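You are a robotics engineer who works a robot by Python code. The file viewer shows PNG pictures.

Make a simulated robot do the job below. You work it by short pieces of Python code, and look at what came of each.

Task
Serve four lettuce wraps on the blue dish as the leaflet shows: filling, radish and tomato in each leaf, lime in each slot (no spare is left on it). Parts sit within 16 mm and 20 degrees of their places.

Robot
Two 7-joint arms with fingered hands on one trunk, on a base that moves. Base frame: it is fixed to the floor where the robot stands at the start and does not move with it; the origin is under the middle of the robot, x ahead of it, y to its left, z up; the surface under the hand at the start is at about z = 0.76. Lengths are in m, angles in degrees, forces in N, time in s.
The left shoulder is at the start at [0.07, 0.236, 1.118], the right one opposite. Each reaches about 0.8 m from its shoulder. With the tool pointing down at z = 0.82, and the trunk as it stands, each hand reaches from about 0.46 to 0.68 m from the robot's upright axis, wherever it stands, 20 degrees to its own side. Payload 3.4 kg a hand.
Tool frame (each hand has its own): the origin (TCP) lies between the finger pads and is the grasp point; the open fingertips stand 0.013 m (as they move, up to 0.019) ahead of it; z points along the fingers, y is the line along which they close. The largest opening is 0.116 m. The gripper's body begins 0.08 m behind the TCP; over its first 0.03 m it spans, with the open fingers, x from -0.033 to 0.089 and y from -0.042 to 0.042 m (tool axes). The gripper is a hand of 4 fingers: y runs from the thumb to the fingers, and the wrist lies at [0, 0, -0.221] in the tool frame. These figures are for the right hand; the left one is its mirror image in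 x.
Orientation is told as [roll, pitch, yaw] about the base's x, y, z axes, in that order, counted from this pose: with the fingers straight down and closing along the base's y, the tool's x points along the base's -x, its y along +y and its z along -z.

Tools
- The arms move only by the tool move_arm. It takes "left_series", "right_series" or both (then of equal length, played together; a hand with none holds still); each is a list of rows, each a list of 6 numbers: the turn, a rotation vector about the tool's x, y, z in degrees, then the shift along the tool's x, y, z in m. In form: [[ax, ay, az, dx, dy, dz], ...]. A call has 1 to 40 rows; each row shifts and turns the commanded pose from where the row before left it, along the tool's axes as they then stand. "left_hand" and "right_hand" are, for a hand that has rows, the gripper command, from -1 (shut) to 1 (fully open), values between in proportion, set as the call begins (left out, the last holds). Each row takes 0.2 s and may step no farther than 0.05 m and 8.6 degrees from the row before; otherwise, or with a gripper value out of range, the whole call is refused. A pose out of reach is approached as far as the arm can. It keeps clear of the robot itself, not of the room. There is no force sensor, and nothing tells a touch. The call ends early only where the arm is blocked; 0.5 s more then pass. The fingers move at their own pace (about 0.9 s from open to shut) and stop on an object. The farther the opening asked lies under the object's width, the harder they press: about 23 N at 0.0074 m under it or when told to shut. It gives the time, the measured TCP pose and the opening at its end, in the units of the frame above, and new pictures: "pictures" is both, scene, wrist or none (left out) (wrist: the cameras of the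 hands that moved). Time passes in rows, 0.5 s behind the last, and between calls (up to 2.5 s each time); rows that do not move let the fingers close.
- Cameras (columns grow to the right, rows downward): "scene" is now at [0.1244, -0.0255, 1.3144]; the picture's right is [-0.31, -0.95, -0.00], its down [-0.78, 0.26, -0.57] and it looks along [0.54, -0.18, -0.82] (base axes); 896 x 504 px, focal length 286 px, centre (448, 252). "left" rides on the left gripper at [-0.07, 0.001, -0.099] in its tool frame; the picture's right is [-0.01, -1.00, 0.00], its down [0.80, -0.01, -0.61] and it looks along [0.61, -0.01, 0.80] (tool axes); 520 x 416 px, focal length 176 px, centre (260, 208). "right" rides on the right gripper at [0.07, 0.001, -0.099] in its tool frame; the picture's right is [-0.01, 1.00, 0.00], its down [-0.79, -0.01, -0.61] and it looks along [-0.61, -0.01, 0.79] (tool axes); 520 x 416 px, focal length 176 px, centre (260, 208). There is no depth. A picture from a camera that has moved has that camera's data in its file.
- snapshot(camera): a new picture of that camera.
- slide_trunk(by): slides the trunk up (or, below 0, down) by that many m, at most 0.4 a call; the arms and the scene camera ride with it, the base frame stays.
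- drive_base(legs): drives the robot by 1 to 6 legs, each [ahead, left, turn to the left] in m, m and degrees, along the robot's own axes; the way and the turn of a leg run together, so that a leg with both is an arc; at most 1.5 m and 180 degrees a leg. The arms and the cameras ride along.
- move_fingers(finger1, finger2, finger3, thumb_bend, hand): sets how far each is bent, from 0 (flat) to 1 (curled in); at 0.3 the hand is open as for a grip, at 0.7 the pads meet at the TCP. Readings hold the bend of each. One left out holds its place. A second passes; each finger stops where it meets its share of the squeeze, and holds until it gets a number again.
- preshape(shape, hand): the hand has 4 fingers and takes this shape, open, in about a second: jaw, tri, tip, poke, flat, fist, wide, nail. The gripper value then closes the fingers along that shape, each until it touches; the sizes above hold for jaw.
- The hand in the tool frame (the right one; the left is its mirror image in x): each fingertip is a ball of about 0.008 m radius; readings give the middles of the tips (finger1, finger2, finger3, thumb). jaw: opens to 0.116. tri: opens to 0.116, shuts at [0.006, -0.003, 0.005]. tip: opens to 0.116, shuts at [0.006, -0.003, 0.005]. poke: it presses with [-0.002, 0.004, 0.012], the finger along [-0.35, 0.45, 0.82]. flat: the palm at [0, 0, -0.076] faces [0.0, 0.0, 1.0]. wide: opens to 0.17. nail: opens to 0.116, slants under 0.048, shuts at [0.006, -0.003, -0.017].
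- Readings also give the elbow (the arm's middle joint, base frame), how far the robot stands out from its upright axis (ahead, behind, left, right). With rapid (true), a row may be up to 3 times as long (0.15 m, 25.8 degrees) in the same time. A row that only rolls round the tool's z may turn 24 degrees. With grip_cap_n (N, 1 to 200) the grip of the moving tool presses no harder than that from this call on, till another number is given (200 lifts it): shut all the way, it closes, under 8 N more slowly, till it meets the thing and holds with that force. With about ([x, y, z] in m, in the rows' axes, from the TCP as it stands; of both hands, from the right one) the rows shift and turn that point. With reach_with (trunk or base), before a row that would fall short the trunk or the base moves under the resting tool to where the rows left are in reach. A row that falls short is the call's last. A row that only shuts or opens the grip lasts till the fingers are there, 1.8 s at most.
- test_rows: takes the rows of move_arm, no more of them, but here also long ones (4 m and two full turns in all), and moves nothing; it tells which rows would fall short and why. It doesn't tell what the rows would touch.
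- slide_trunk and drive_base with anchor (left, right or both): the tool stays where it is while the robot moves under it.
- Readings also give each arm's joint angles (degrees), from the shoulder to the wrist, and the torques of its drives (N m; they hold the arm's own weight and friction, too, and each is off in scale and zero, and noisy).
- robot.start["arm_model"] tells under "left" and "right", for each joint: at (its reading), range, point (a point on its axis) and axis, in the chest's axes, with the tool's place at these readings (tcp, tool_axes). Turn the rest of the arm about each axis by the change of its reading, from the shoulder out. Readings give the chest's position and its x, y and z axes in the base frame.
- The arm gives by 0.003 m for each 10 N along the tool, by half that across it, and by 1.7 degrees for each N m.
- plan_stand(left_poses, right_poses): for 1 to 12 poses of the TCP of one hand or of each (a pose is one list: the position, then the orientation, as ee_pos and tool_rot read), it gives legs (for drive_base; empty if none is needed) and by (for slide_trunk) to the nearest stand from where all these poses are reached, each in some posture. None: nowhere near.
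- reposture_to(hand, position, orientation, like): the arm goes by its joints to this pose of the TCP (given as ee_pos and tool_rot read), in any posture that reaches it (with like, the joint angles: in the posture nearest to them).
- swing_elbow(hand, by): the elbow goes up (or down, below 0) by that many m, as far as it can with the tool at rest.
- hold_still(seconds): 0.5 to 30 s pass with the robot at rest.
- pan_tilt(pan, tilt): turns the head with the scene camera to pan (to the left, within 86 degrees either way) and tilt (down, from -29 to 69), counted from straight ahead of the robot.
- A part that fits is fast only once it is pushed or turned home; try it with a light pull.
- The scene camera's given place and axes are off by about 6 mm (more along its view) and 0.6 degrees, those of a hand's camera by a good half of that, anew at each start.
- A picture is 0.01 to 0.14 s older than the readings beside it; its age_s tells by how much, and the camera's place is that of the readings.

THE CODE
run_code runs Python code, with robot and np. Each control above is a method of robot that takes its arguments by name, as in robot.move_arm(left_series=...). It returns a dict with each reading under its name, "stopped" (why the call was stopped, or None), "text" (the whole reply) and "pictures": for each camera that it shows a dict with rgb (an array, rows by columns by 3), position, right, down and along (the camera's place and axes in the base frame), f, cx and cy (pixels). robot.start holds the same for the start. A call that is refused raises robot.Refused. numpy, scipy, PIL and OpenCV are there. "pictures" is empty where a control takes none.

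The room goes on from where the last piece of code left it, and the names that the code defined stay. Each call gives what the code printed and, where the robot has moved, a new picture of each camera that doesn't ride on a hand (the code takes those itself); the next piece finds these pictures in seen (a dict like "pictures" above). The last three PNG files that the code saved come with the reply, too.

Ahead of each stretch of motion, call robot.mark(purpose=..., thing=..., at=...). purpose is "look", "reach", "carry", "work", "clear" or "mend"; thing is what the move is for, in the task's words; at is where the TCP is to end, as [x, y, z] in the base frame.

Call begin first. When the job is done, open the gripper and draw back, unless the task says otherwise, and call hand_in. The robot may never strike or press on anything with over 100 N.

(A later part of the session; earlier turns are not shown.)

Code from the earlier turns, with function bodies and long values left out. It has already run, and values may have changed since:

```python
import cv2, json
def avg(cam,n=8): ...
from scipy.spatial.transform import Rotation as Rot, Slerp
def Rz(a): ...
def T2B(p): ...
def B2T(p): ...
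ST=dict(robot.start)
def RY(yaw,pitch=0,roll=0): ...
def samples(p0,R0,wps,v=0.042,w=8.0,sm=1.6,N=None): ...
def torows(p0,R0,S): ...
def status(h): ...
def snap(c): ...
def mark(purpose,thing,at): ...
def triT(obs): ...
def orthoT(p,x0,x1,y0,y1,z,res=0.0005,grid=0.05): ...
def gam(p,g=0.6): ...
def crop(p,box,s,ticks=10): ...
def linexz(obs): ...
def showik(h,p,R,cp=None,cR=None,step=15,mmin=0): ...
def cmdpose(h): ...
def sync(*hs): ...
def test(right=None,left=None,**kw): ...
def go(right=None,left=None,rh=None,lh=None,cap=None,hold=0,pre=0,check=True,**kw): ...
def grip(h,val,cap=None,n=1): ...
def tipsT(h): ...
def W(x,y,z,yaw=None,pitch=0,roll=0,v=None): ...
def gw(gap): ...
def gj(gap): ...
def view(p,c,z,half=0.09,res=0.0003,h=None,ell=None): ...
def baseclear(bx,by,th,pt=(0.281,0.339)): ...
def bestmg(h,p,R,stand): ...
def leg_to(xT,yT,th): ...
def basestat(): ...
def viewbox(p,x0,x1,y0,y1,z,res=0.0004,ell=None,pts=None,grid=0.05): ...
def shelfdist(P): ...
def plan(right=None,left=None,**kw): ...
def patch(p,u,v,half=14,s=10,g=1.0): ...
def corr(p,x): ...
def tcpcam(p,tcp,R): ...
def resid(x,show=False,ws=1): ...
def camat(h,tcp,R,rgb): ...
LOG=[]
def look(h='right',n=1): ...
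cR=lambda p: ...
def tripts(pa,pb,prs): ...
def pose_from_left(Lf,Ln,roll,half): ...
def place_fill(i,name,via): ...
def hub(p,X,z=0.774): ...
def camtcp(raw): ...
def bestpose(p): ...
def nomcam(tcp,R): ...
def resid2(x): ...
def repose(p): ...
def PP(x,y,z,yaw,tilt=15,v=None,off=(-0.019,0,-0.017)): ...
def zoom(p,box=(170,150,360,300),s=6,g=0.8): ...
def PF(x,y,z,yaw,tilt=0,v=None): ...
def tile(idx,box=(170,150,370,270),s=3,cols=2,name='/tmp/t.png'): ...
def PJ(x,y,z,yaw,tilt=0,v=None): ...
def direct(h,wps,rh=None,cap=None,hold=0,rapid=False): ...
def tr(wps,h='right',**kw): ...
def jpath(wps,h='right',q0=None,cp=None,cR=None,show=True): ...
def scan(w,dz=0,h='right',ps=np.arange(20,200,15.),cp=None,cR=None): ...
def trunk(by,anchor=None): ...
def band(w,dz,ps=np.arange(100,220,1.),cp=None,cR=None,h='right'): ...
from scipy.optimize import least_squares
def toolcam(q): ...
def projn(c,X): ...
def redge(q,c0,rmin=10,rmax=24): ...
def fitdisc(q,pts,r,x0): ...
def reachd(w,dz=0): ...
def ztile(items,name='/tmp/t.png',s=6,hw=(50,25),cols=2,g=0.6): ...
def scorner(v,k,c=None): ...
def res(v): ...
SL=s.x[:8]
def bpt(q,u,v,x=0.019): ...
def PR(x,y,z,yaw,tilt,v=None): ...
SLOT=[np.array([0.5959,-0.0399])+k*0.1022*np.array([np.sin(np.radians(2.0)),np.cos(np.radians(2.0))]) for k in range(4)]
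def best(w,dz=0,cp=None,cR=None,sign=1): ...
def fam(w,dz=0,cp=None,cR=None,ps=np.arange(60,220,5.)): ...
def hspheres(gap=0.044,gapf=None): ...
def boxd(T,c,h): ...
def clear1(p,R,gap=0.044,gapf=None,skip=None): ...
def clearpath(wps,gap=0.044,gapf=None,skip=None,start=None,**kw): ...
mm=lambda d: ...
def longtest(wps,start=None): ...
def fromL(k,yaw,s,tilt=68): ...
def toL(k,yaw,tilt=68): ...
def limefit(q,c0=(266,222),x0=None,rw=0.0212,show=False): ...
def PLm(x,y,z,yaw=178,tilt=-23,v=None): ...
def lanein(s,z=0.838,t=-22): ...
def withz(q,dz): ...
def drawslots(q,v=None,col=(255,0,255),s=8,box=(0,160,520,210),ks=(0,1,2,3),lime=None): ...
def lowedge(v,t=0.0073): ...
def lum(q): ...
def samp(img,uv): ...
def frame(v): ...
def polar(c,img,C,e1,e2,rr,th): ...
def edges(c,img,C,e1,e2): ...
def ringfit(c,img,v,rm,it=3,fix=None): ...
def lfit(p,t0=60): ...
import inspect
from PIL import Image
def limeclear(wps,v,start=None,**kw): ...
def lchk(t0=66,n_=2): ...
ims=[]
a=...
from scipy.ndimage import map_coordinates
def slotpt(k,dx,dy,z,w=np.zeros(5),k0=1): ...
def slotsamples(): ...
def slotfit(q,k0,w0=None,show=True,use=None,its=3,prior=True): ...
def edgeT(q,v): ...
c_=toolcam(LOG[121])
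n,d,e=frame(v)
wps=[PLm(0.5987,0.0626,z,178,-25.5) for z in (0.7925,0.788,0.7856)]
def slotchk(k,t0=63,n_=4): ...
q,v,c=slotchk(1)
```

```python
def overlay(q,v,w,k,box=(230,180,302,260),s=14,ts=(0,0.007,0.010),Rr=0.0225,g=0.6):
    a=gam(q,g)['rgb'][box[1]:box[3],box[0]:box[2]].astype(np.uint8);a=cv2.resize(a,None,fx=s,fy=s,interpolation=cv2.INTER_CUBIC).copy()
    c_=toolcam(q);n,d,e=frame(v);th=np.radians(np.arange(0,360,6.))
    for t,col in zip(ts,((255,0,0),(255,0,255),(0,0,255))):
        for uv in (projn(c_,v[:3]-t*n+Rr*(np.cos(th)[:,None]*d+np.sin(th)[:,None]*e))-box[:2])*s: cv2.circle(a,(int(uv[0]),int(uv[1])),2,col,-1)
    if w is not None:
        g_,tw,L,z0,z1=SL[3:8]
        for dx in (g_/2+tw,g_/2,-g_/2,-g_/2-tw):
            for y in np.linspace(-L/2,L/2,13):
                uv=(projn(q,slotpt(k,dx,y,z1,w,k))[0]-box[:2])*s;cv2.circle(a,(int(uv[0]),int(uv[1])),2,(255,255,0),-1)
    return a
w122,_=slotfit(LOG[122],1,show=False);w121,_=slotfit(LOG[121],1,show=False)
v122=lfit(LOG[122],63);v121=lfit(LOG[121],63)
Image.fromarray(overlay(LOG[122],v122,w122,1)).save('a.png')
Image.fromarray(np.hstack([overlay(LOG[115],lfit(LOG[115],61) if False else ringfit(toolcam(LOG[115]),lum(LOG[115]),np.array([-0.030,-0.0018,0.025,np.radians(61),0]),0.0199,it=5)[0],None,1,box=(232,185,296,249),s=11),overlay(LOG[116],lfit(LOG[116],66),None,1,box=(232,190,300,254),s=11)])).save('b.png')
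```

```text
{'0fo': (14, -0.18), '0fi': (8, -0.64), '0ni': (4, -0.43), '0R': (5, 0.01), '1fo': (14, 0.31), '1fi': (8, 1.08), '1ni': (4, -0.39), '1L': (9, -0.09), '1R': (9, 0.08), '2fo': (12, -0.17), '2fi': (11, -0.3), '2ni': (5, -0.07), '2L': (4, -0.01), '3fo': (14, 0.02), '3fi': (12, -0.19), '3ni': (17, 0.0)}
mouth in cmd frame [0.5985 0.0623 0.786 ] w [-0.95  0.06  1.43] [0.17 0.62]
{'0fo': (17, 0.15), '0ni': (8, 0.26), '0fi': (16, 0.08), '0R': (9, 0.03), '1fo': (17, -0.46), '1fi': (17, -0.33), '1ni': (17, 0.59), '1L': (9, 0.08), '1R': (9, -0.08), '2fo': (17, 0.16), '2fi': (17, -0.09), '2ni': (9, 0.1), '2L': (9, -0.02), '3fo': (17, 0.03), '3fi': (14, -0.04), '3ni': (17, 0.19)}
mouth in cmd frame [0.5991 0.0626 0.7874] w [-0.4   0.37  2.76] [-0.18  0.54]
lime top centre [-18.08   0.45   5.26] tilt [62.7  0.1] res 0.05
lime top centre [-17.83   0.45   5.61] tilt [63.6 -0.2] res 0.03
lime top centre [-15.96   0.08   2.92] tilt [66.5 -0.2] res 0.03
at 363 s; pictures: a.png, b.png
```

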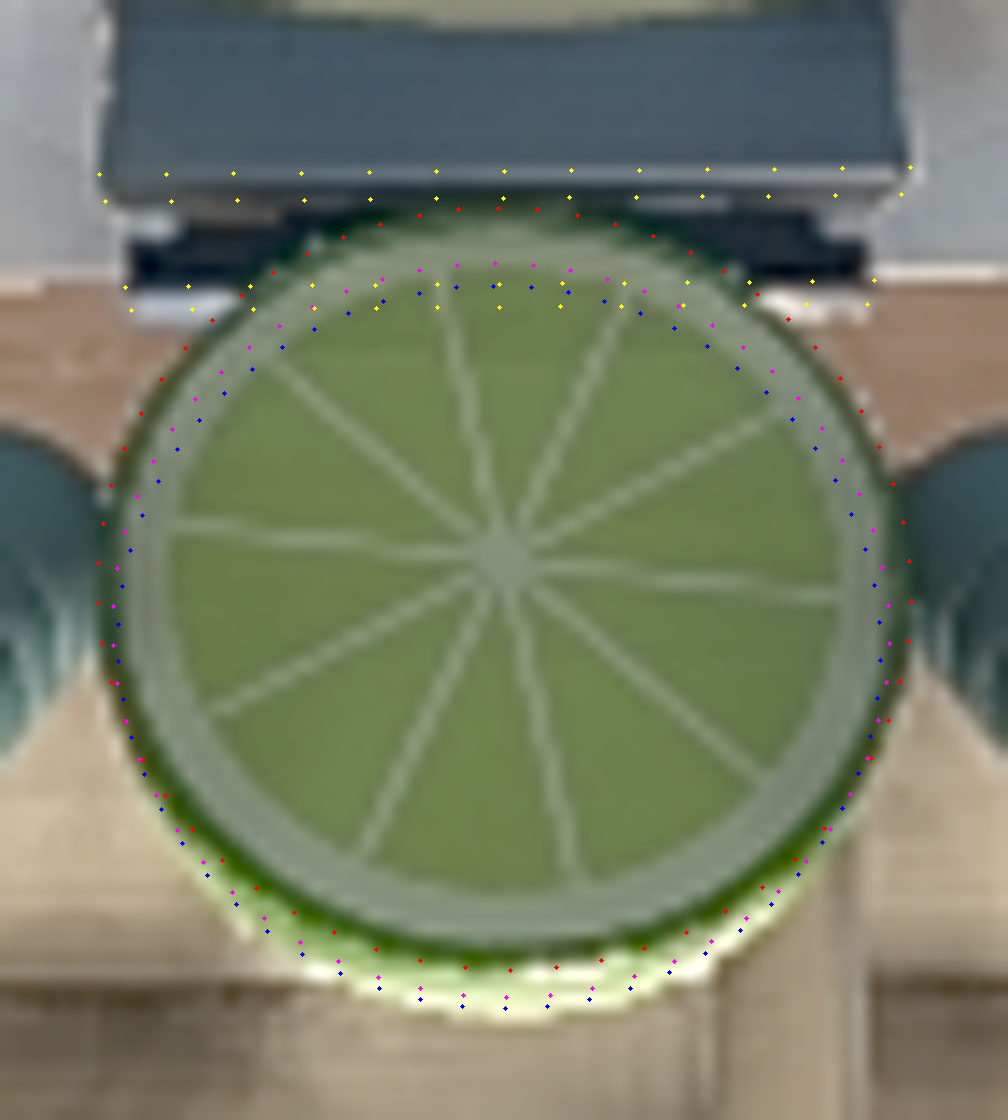

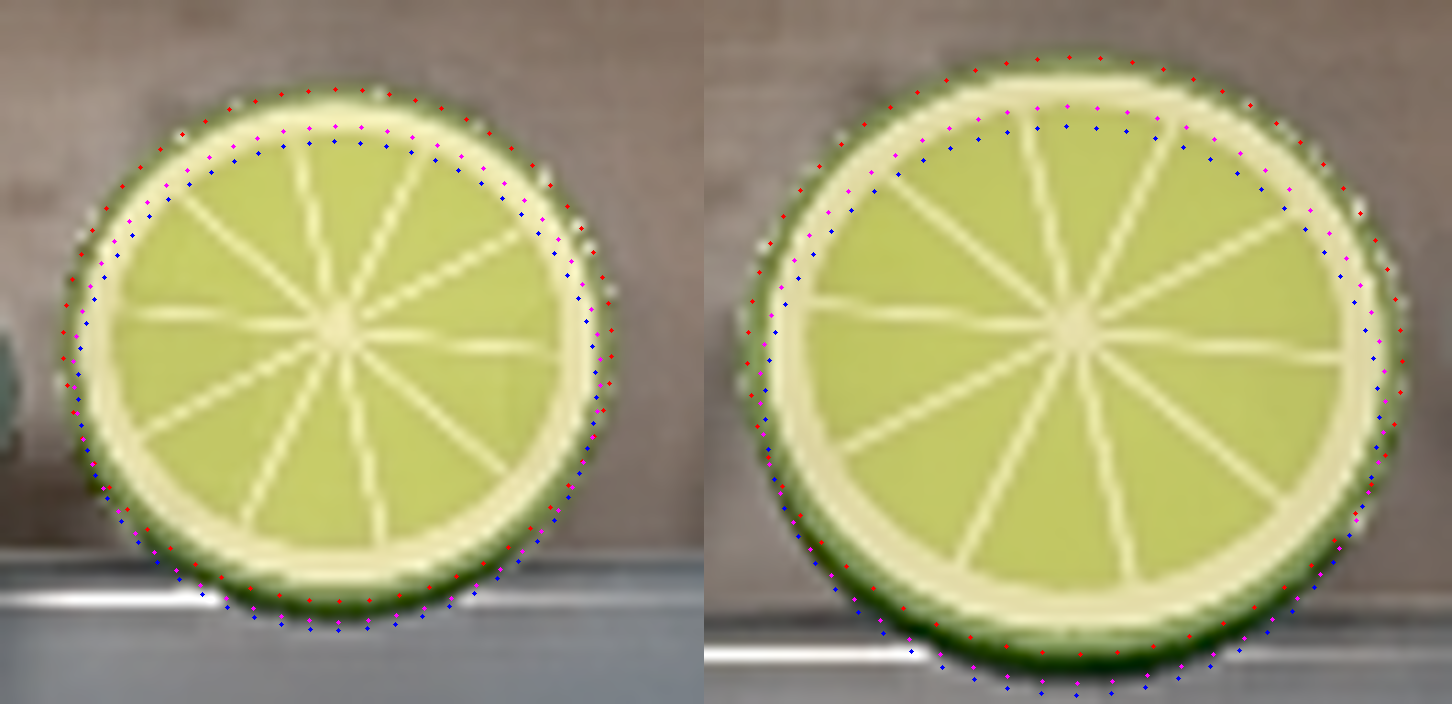

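```python
wps=[PLm(0.5980,0.0624,0.7885,178,-25.5),PLm(0.5975,0.0624,0.7875,178,-25.5),PLm(0.5975,0.0624,0.7846,178,-25.5)]
mark('carry','lime slice into slot 2',wps[-1][0])
direct('right',wps)
q,v,c=slotchk(1)
w_,_=slotfit(q,1,show=False)
Image.fromarray(overlay(q,v,w_,1,ts=(0,0.007))).save('b.png')
```

```text
R T=[0.6209, 0.0635, 0.8043] rpyT=[0.2, -25.5, 177.7] gap=0.0820 q=[46, 61, -71, 78, -85, 81, -39] psi=94 elbowT=[0.536, -0.148, 1.14] clear=0.145 chestT=[0.103, 0.097, 1.239] t=363.7
   err mm [ 1.6  1.4 -0.2] tips [[0.0192, 0.0492, 0.0046], [-0.019, 0.03, 0.0049], [-0.0191, -0.0285, 0.0056], [0.0179, -0.0472, 0.0048]]
cam place - cmd, mm [ 0.9  0.5 -0.6]
lime top centre [-18.18   0.54   4.88] tilt [61.6  0.2] res 0.05
mid - balls: n -2.83 d 0.29 y 0.53 [[-0.019, 0.03, 0.0049], [-0.0191, -0.0285, 0.0056]]
{'0fo': (13, 0.33), '0ni': (4, 0.4), '0fi': (8, -0.09), '0R': (5, -0.03), '1fi': (8, -0.28), '1ni': (4, -0.06), '1fo': (9, -1.13), '1L': (9, 0.01), '1R': (9, 0.03), '2fo': (12, 0.06), '2fi': (11, -0.19), '2ni': (5, 0.03), '2L': (5, 0.03), '3fo': (13, 0.09), '3fi': (13, -0.11), '3ni': (17, 0.19)}
mouth in cmd frame [0.5984 0.0622 0.7861] w [-1.02 -0.02  1.52] [0.01 0.59]
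edge [0.5983 0.0623 0.7853] normal [ 0.998 -0.038  0.051] edge - mouth mm [-0.17  0.05 -0.84]
{'0fo': (13, 0.33), '0ni': (4, 0.4), '0fi': (8, -0.09), '0R': (5, -0.03), '1fi': (8, -0.28), '1ni': (4, -0.06), '1fo': (9, -1.13), '1L': (9, 0.01), '1R': (9, 0.03), '2fo': (12, 0.06), '2fi': (11, -0.19), '2ni': (5, 0.03), '2L': (5, 0.03), '3fo': (13, 0.09), '3fi': (13, -0.11), '3ni': (17, 0.19)}
mouth in cmd frame [0.5984 0.0622 0.7861] w [-1.02 -0.02  1.52] [0.01 0.59]
at 364 s; pictures: scene, a.png, b.png
```

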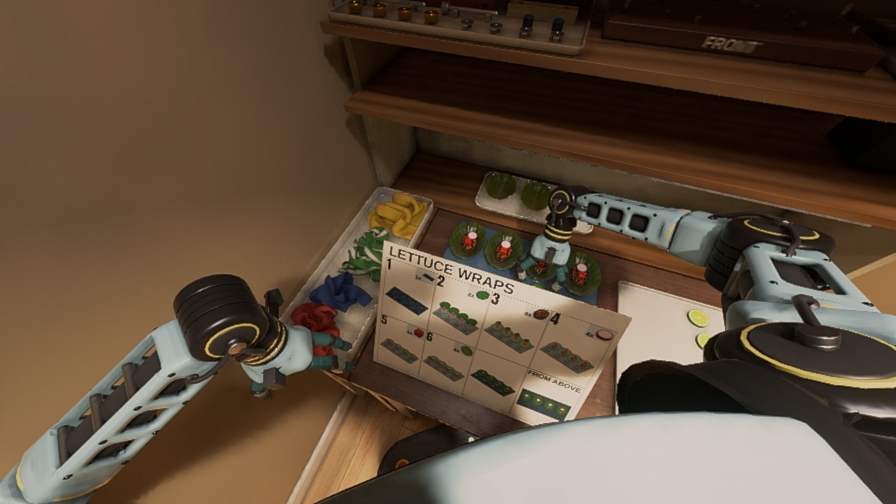

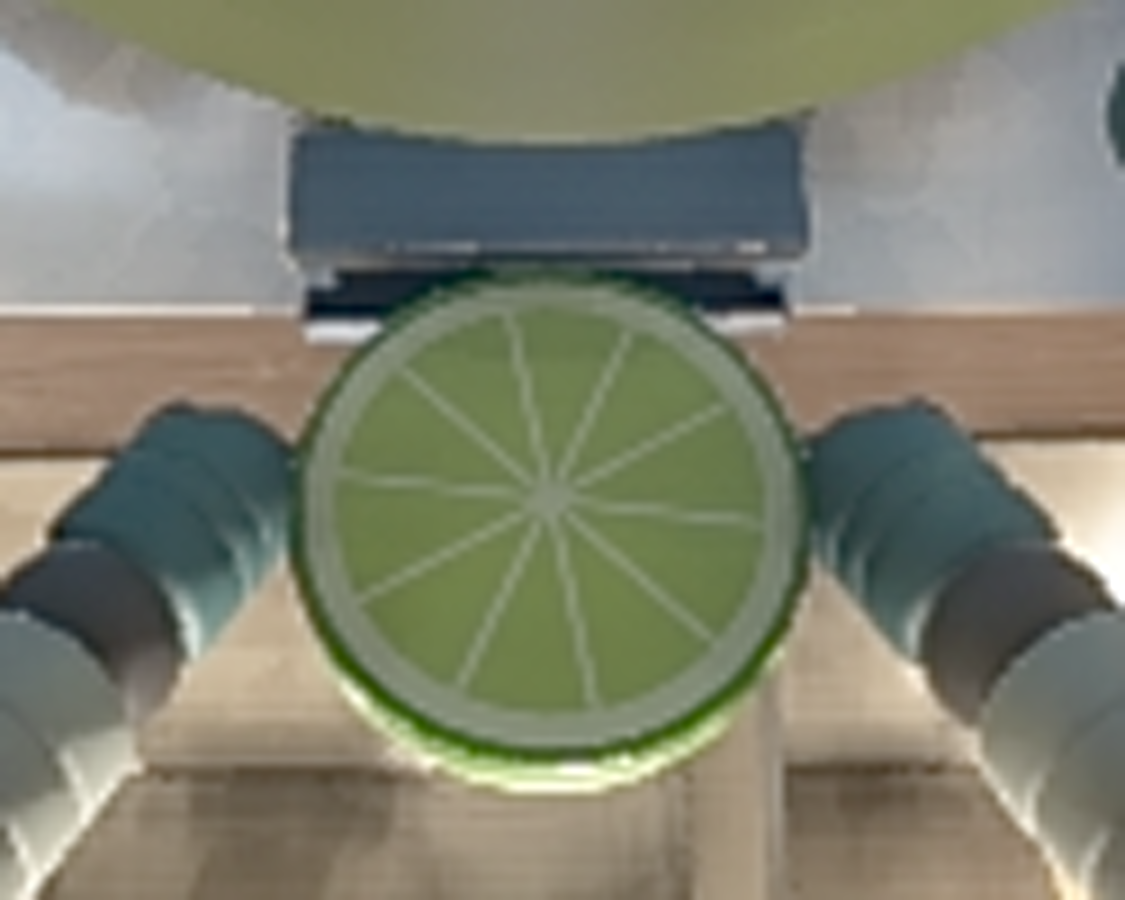

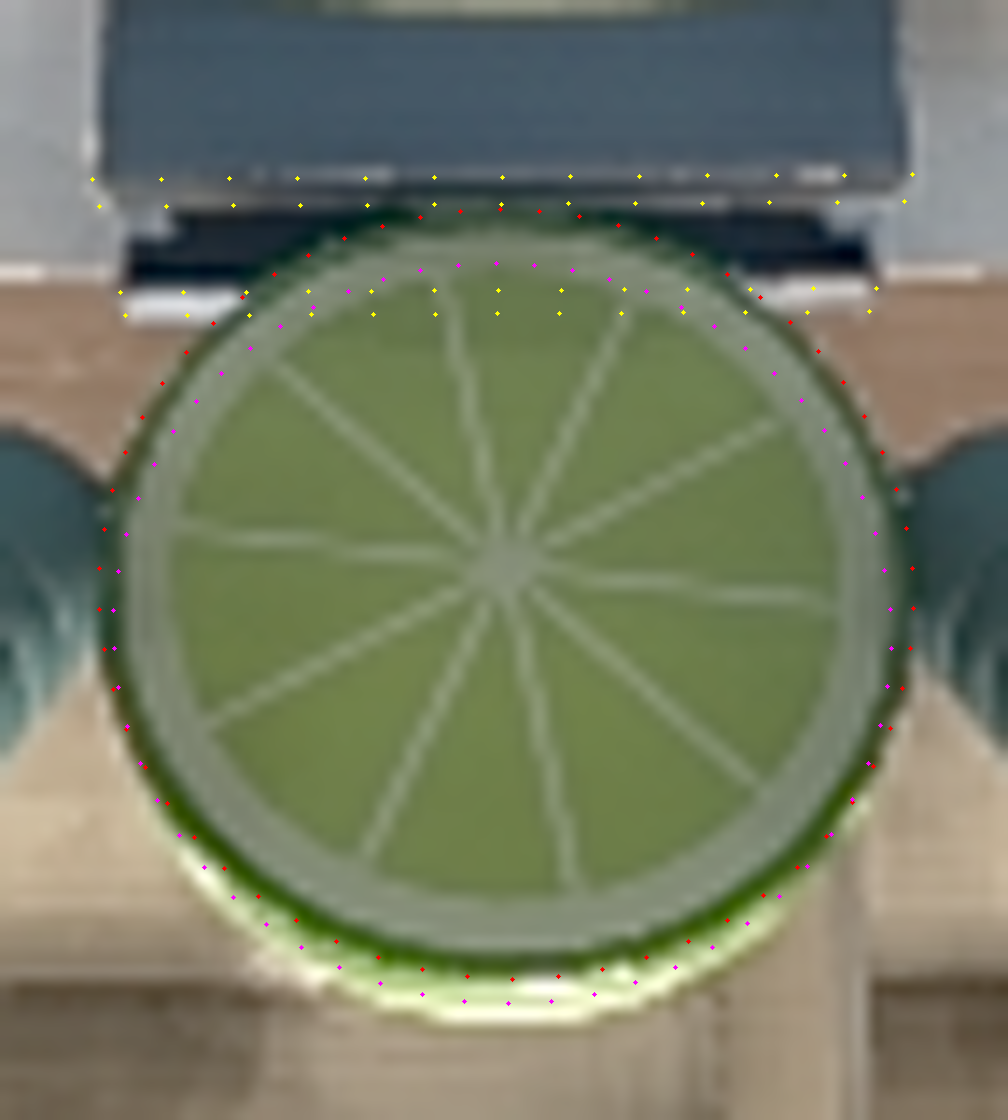

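```python
ims=[]
for i,box in ((104,(225,175,305,235)),):
    a=gam(LOG[i],0.8)['rgb'][box[1]:box[3],box[0]:box[2]].astype(np.uint8);ims.append(cv2.resize(a,None,fx=14,fy=14,interpolation=cv2.INTER_CUBIC))
Image.fromarray(ims[0]).save('a.png')
Image.fromarray(np.hstack([cv2.resize(gam(LOG[i],0.7)['rgb'][100:340,130:400],None,fx=3,fy=3,interpolation=cv2.INTER_CUBIC) for i in (105,106)])).save('b.png')
Image.fromarray(np.hstack([cv2.resize(gam(LOG[i],0.7)['rgb'][150:280,190:340],None,fx=5,fy=5,interpolation=cv2.INTER_CUBIC) for i in (112,113)])).save('c.png')
# registration of lime interior and fingertips between pictures
def reg(i,j,box,mask=None,mode=cv2.MOTION_AFFINE):
    f=lambda k:(lambda a:(a-cv2.GaussianBlur(a,(0,0),3)))(np.log(LOG[k]['rgb'].astype(np.float32).mean(2)+5))[box[1]:box[3],box[0]:box[2]]
    M=np.eye(2,3,dtype=np.float32);cc,M=cv2.findTransformECC(f(i),f(j),M,mode,(3,100,1e-6),mask,1)
    c=np.array([(box[2]-box[0])/2,(box[3]-box[1])/2,1]);return (M@c-c[:2]).round(2),M[:,:2].round(4).tolist(),round(cc,3)
for a_,b_ in ((116,117),(117,118),(118,120),(120,121),(121,122),(122,123)):
    print(a_,b_,'lime',reg(a_,b_,(249,204,283,237)))
for a_,b_ in ((121,122),(122,123)):
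    print(a_,b_,'L tip',reg(a_,b_,(205,216,232,240),mode=cv2.MOTION_TRANSLATION),'R tip',reg(a_,b_,(300,216,328,240),mode=cv2.MOTION_TRANSLATION))
```

```text
116 117 lime (array([ 0.16, -0.33]), [[1.0108000040054321, -0.00019999999494757503], [0.003000000026077032, 1.0180000066757202]], 0.926)
117 118 lime (array([ 0.34, -0.07]), [[0.9993000030517578, 0.002899999963119626], [-0.00139999995008111, 1.010699987411499]], 0.951)
118 120 lime (array([0., 0.]), [[0.9994000196456909, -0.0010999999940395355], [-9.999999747378752e-05, 0.9988999962806702]], 0.999)
120 121 lime (array([-0.13, -0.2 ]), [[1.0059000253677368, -0.002899999963119626], [0.001500000013038516, 1.0097999572753906]], 0.953)
121 122 lime (array([-0.01,  0.53]), [[0.9995999932289124, -0.0032999999821186066], [-0.0015999999595806003, 1.00409996509552]], 0.912)
122 123 lime (array([0.19, 0.46]), [[1.0300999879837036, -0.006200000178068876], [0.010599999688565731, 1.0363999605178833]], 0.905)
121 122 L tip (array([0.  , 0.05]), [[1.0, 0.0], [0.0, 1.0]], 0.963) R tip (array([-0.01, -0.01]), [[1.0, 0.0], [0.0, 1.0]], 0.972)
122 123 L tip (array([0.11, 0.06]), [[1.0, 0.0], [0.0, 1.0]], 0.986) R tip (array([ 0.03, -0.02]), [[1.0, 0.0], [0.0, 1.0]], 0.994)
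at 364 s; pictures: a.png, b.png, c.png
```

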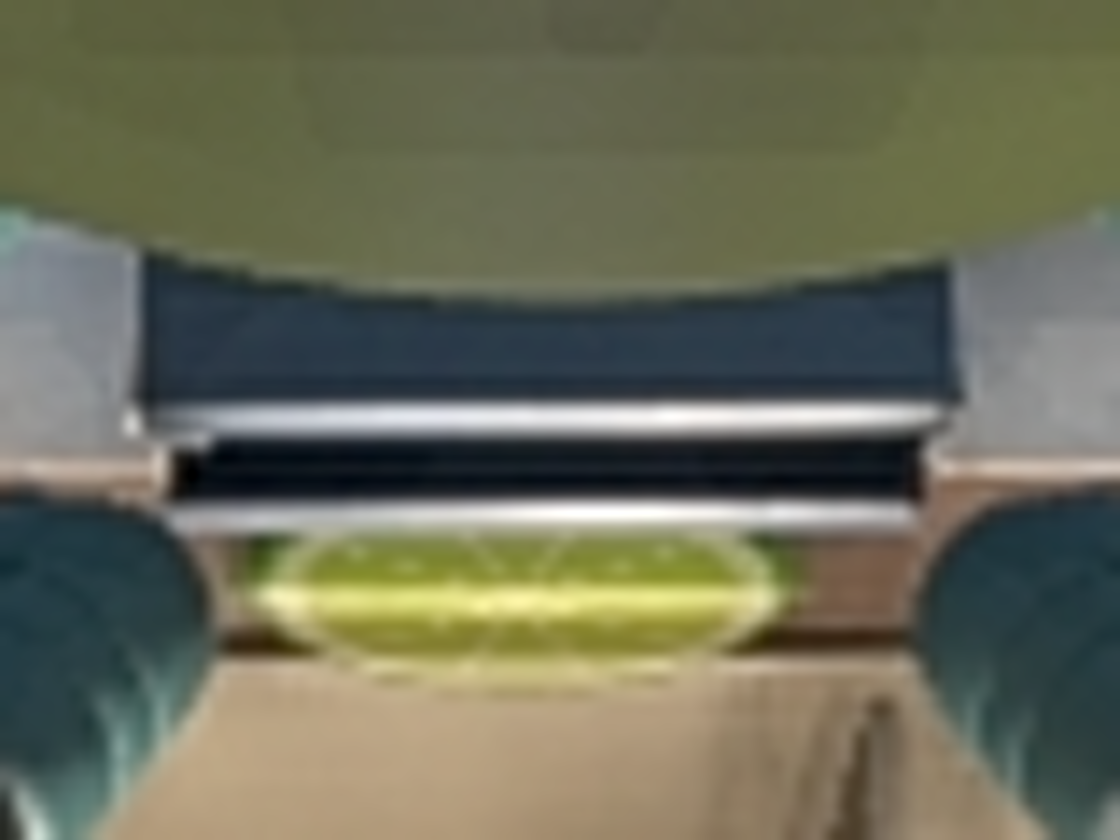

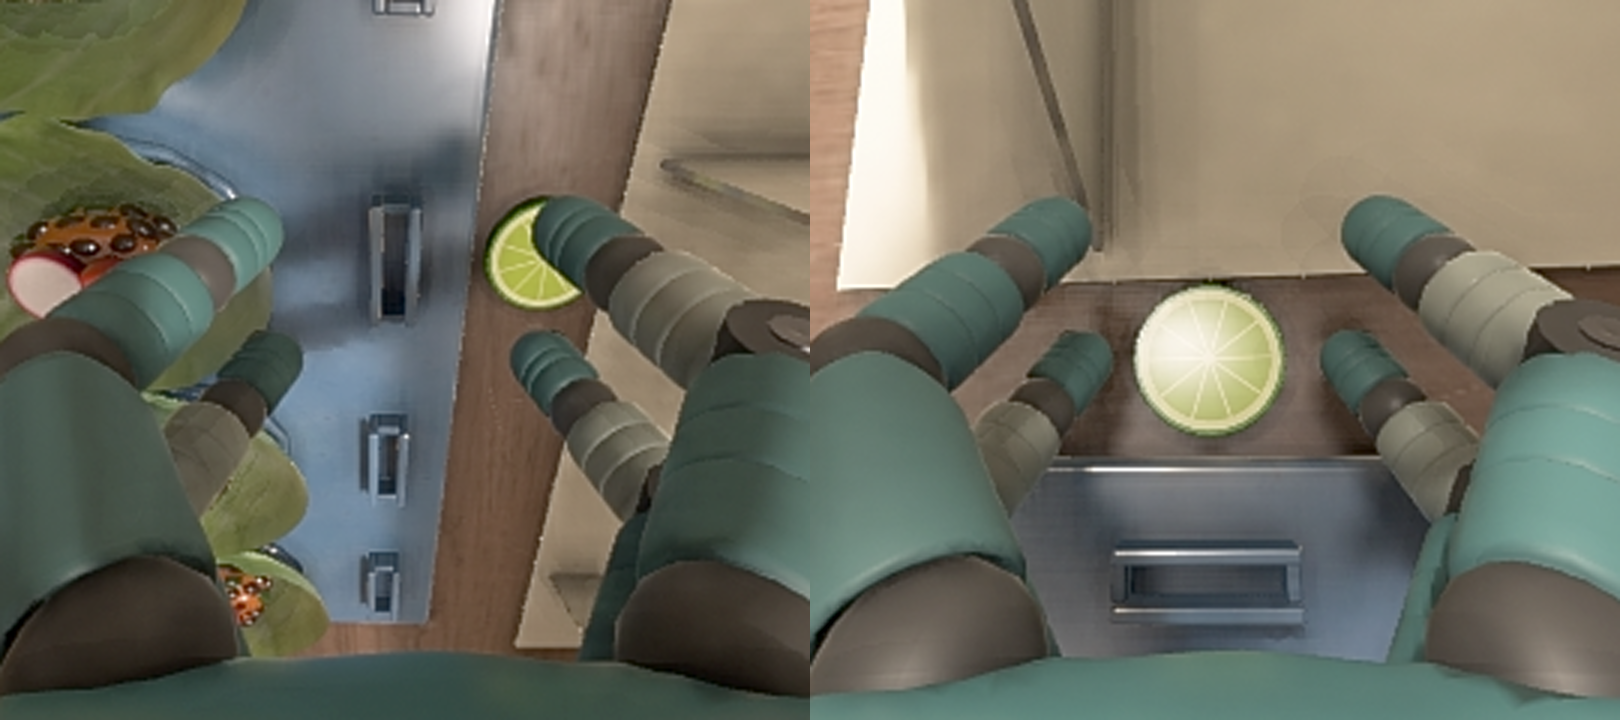

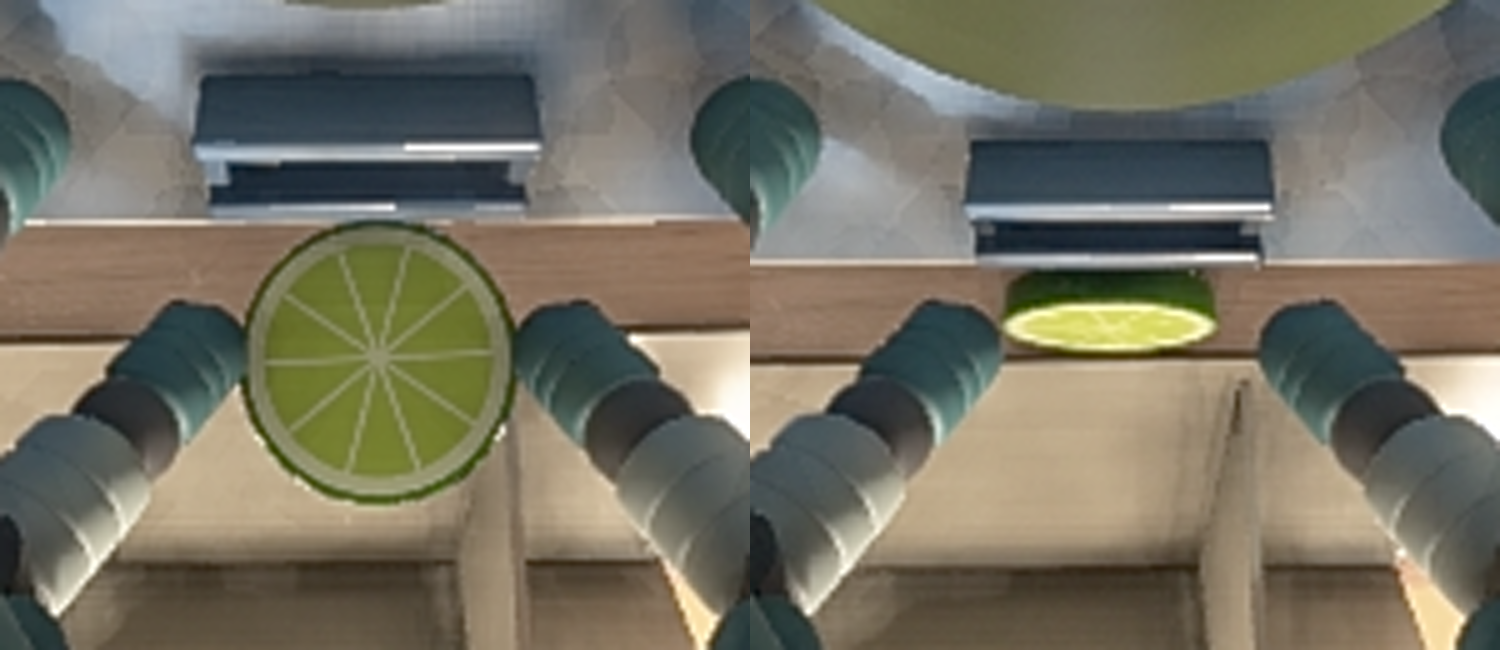

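```python
box=(230,185,300,230);s=18
a=cv2.resize(gam(LOG[113],0.55)['rgb'][box[1]:box[3],box[0]:box[2]],None,fx=s,fy=s,interpolation=cv2.INTER_NEAREST).copy()
for x in range(0,70,5): cv2.line(a,(x*s,0),(x*s,12),(255,0,255),1);cv2.putText(a,str(box[0]+x),(x*s,26),0,0.45,(255,0,255),1)
for y in range(0,45,5): cv2.line(a,(0,y*s),(12,y*s),(255,0,255),1);cv2.putText(a,str(box[1]+y),(14,y*s+5),0,0.45,(255,0,255),1)
Image.fromarray(a).save('a.png')
w113,c113=slotfit(LOG[113],1,show=False)
q=LOG[113];print(B2T(q['position']))
qq=dict(q);qq['position']=q['position']-T2B(w113[:3])
X=T2B([0.5486,0.0654,0.7741]);n=T2B([-0.296,0.005,0.955]);e=T2B([0,1,0]);d=np.cross(e,n)
b=cv2.resize(gam(LOG[113],0.55)['rgb'][box[1]:box[3],box[0]:box[2]],None,fx=s,fy=s,interpolation=cv2.INTER_CUBIC).copy();th=np.radians(np.arange(0,360,8.))
for t,col in zip((0,0.007,0.010),((255,0,0),(255,0,255),(0,0,255))):
    for uv in (projn(qq,X-t*n+0.0228*(np.cos(th)[:,None]*d+np.sin(th)[:,None]*e))-box[:2])*s: cv2.circle(b,(int(uv[0]),int(uv[1])),3,col,-1)
Image.fromarray(b).save('b.png')
```

```text
{'0fo': (16, 0.19), '0ni': (6, 0.03), '0fi': (11, -0.29), '0R': (9, -0.03), '1fo': (17, 0.09), '1fi': (17, -0.77), '1ni': (17, 0.17), '2fo': (17, 0.05), '2fi': (16, -0.24), '2ni': (9, 0.12), '2L': (9, 0.02), '3fo': (5, 0.11), '3fi': (7, -0.16), '3ni': (13, 0.14)}
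mouth in cmd frame [0.5985 0.0626 0.786 ] w [-1.01  0.38  1.38] [-0.07  0.03]
[0.71096799 0.06188089 0.86754438]
at 364 s; pictures: a.png, b.png
```

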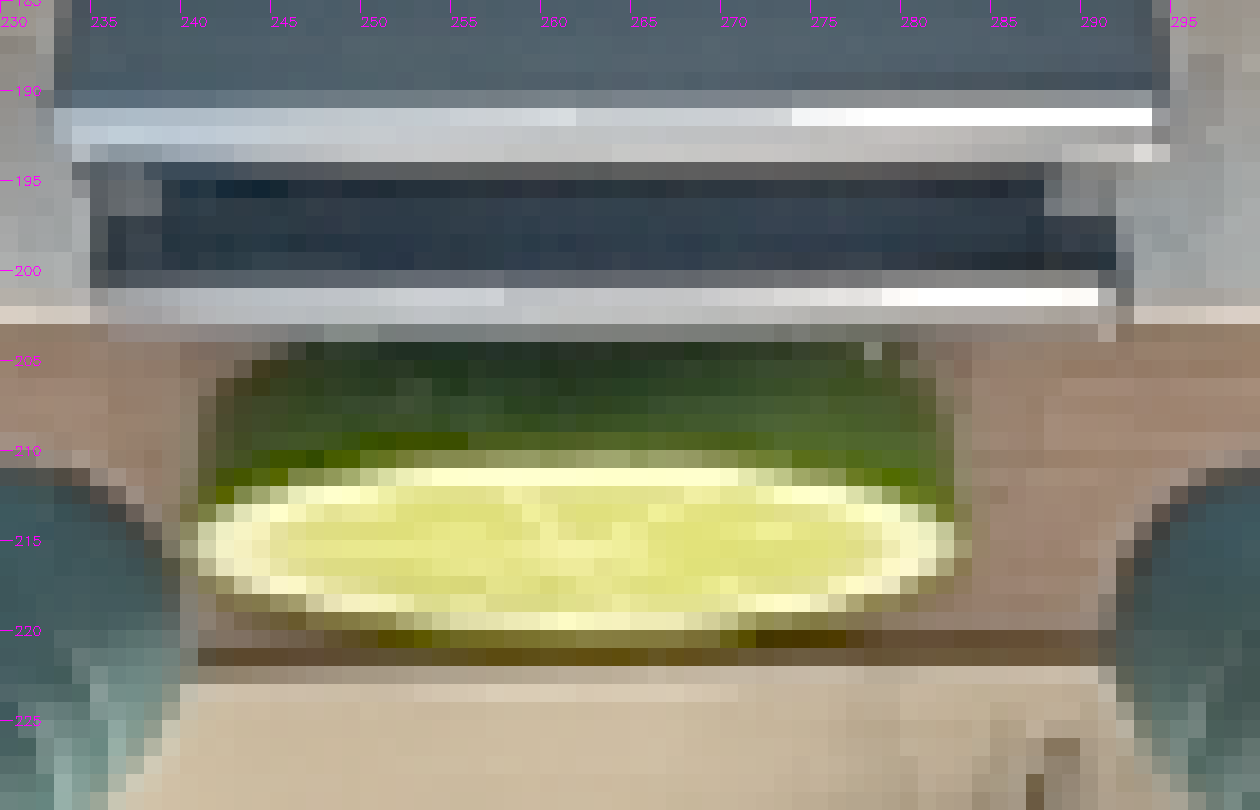

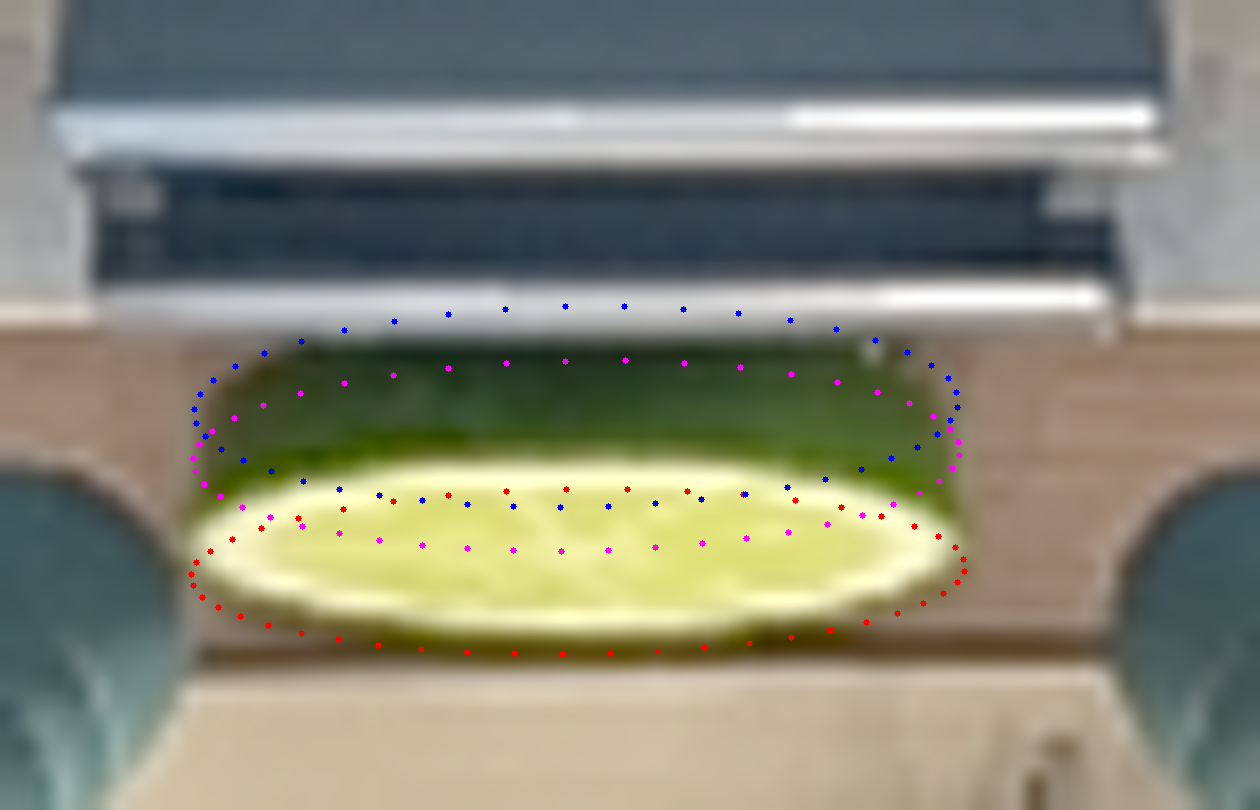

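```python
def strip(i,boxes,s=12,g=0.6,w=np.array([0,0,0.0015,0,0])):
    q=LOG[i];ims=[];g_,tw,L,z0,z1=SL[3:8]
    for box in boxes:
        a=cv2.resize(gam(q,g)['rgb'][box[1]:box[3],box[0]:box[2]],None,fx=s,fy=s,interpolation=cv2.INTER_CUBIC).copy()
        for k in range(4):
            for dx in (g_/2+tw,g_/2,-g_/2,-g_/2-tw):
                for y in (-L/2,-L/4,0,L/4,L/2):
                    uv=(projn(q,slotpt(k,dx,y,z1,w,1))[0]-box[:2])*s
                    if np.abs(uv).max()<5000: cv2.circle(a,(int(uv[0]),int(uv[1])),2,(255,0,255),-1)
        ims.append(a)
    return np.hstack(ims)
Image.fromarray(np.vstack([strip(115,[(100,252,125,292),(226,252,298,292),(460,252,485,292)]),strip(118,[(90,260,115,300),(229,260,301,300),(480,260,505,300)])])).save('a.png')
Image.fromarray(cv2.resize(gam(LOG[106],0.7)['rgb'][180:360],None,fx=3,fy=3,interpolation=cv2.INTER_CUBIC)).save('b.png')
Image.fromarray(cv2.resize(gam(LOG[105],0.7)['rgb'][40:330,190:340],None,fx=4,fy=4,interpolation=cv2.INTER_CUBIC)).save('c.png')
```

```text
at 364 s; pictures: a.png, b.png, c.png
```

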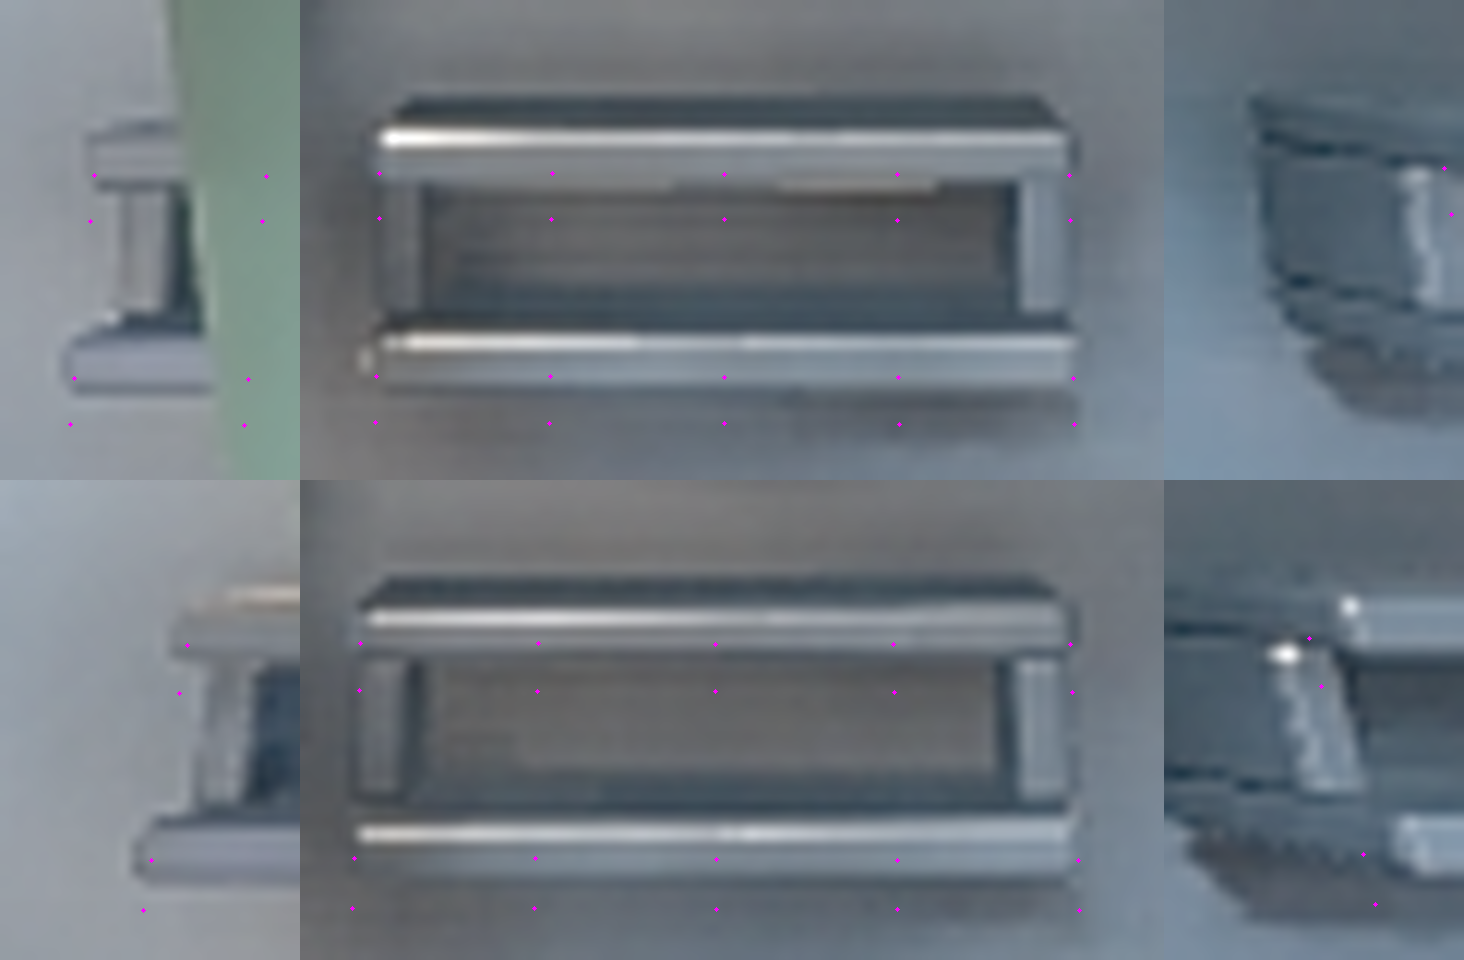

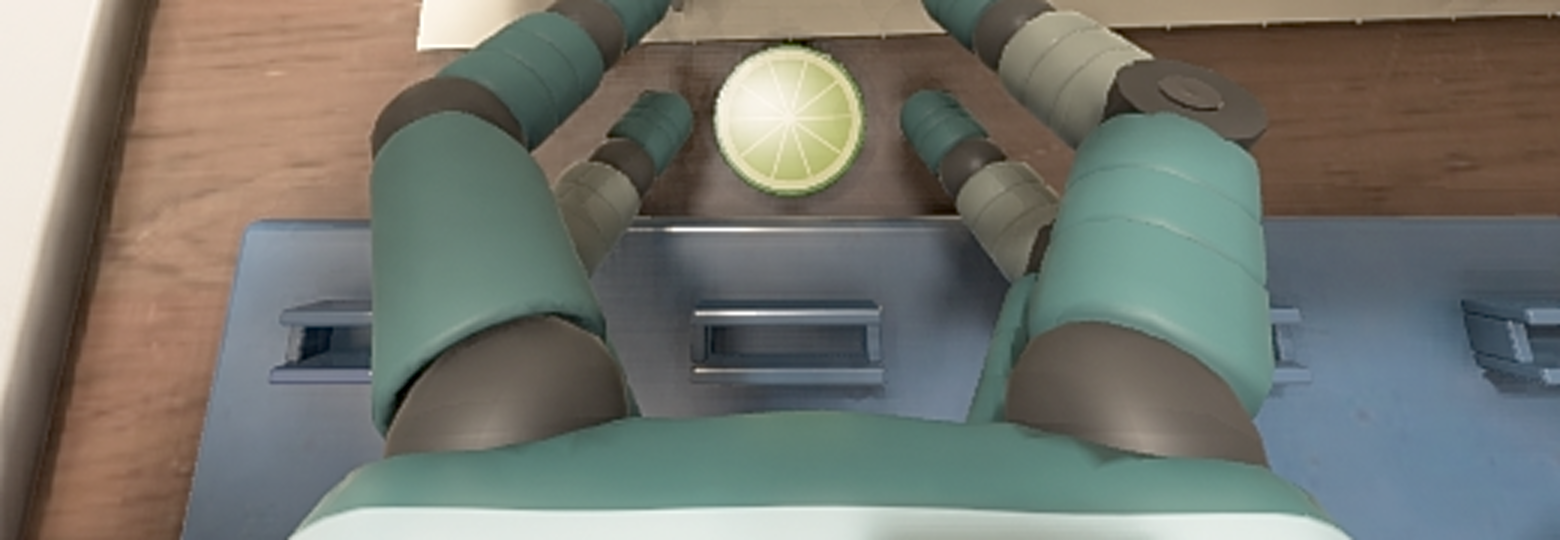

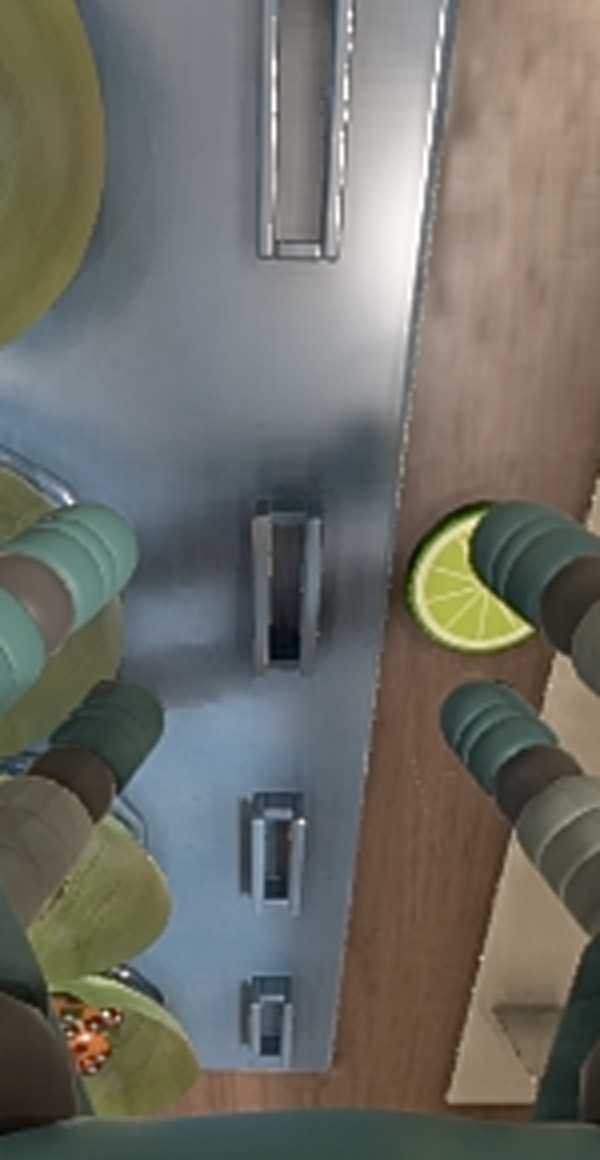

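```python
def gridim(i,box,s=20,g=0.6):
    a=cv2.resize(gam(LOG[i],g)['rgb'][box[1]:box[3],box[0]:box[2]],None,fx=s,fy=s,interpolation=cv2.INTER_CUBIC).copy()
    for x in range(box[0]+(-box[0])%5,box[2],5):
        cv2.putText(a,str(x),((x-box[0])*s,12),0,0.4,(255,0,255),1)
        for y in range(box[1]+(-box[1])%5,box[3],5): cv2.drawMarker(a,((x-box[0])*s,(y-box[1])*s),(255,0,255),0,5,1)
    for y in range(box[1]+(-box[1])%5,box[3],5): cv2.putText(a,str(y),(0,(y-box[1])*s),0,0.4,(255,0,255),1)
    return a
Image.fromarray(np.hstack([gridim(106,(86,277,104,312)),gridim(106,(226,277,240,312)),gridim(106,(286,277,300,312)),gridim(106,(424,277,442,312))])).save('a.png')
for i,rows in ((106,range(278,312)),):
    print(np.c_[list(rows),LOG[i]['rgb'][rows.start:rows.stop,245:280].mean((1,2)).round(0)].astype(int).tolist())
```

```text
[[278, 63], [279, 59], [280, 34], [281, 34], [282, 32], [283, 104], [284, 191], [285, 85], [286, 82], [287, 73], [288, 44], [289, 39], [290, 39], [291, 42], [292, 41], [293, 43], [294, 44], [295, 42], [296, 46], [297, 40], [298, 32], [299, 36], [300, 35], [301, 33], [302, 42], [303, 99], [304, 74], [305, 74], [306, 77], [307, 65], [308, 43], [309, 37], [310, 41], [311, 42]]
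at 364 s; pictures: a.png
```

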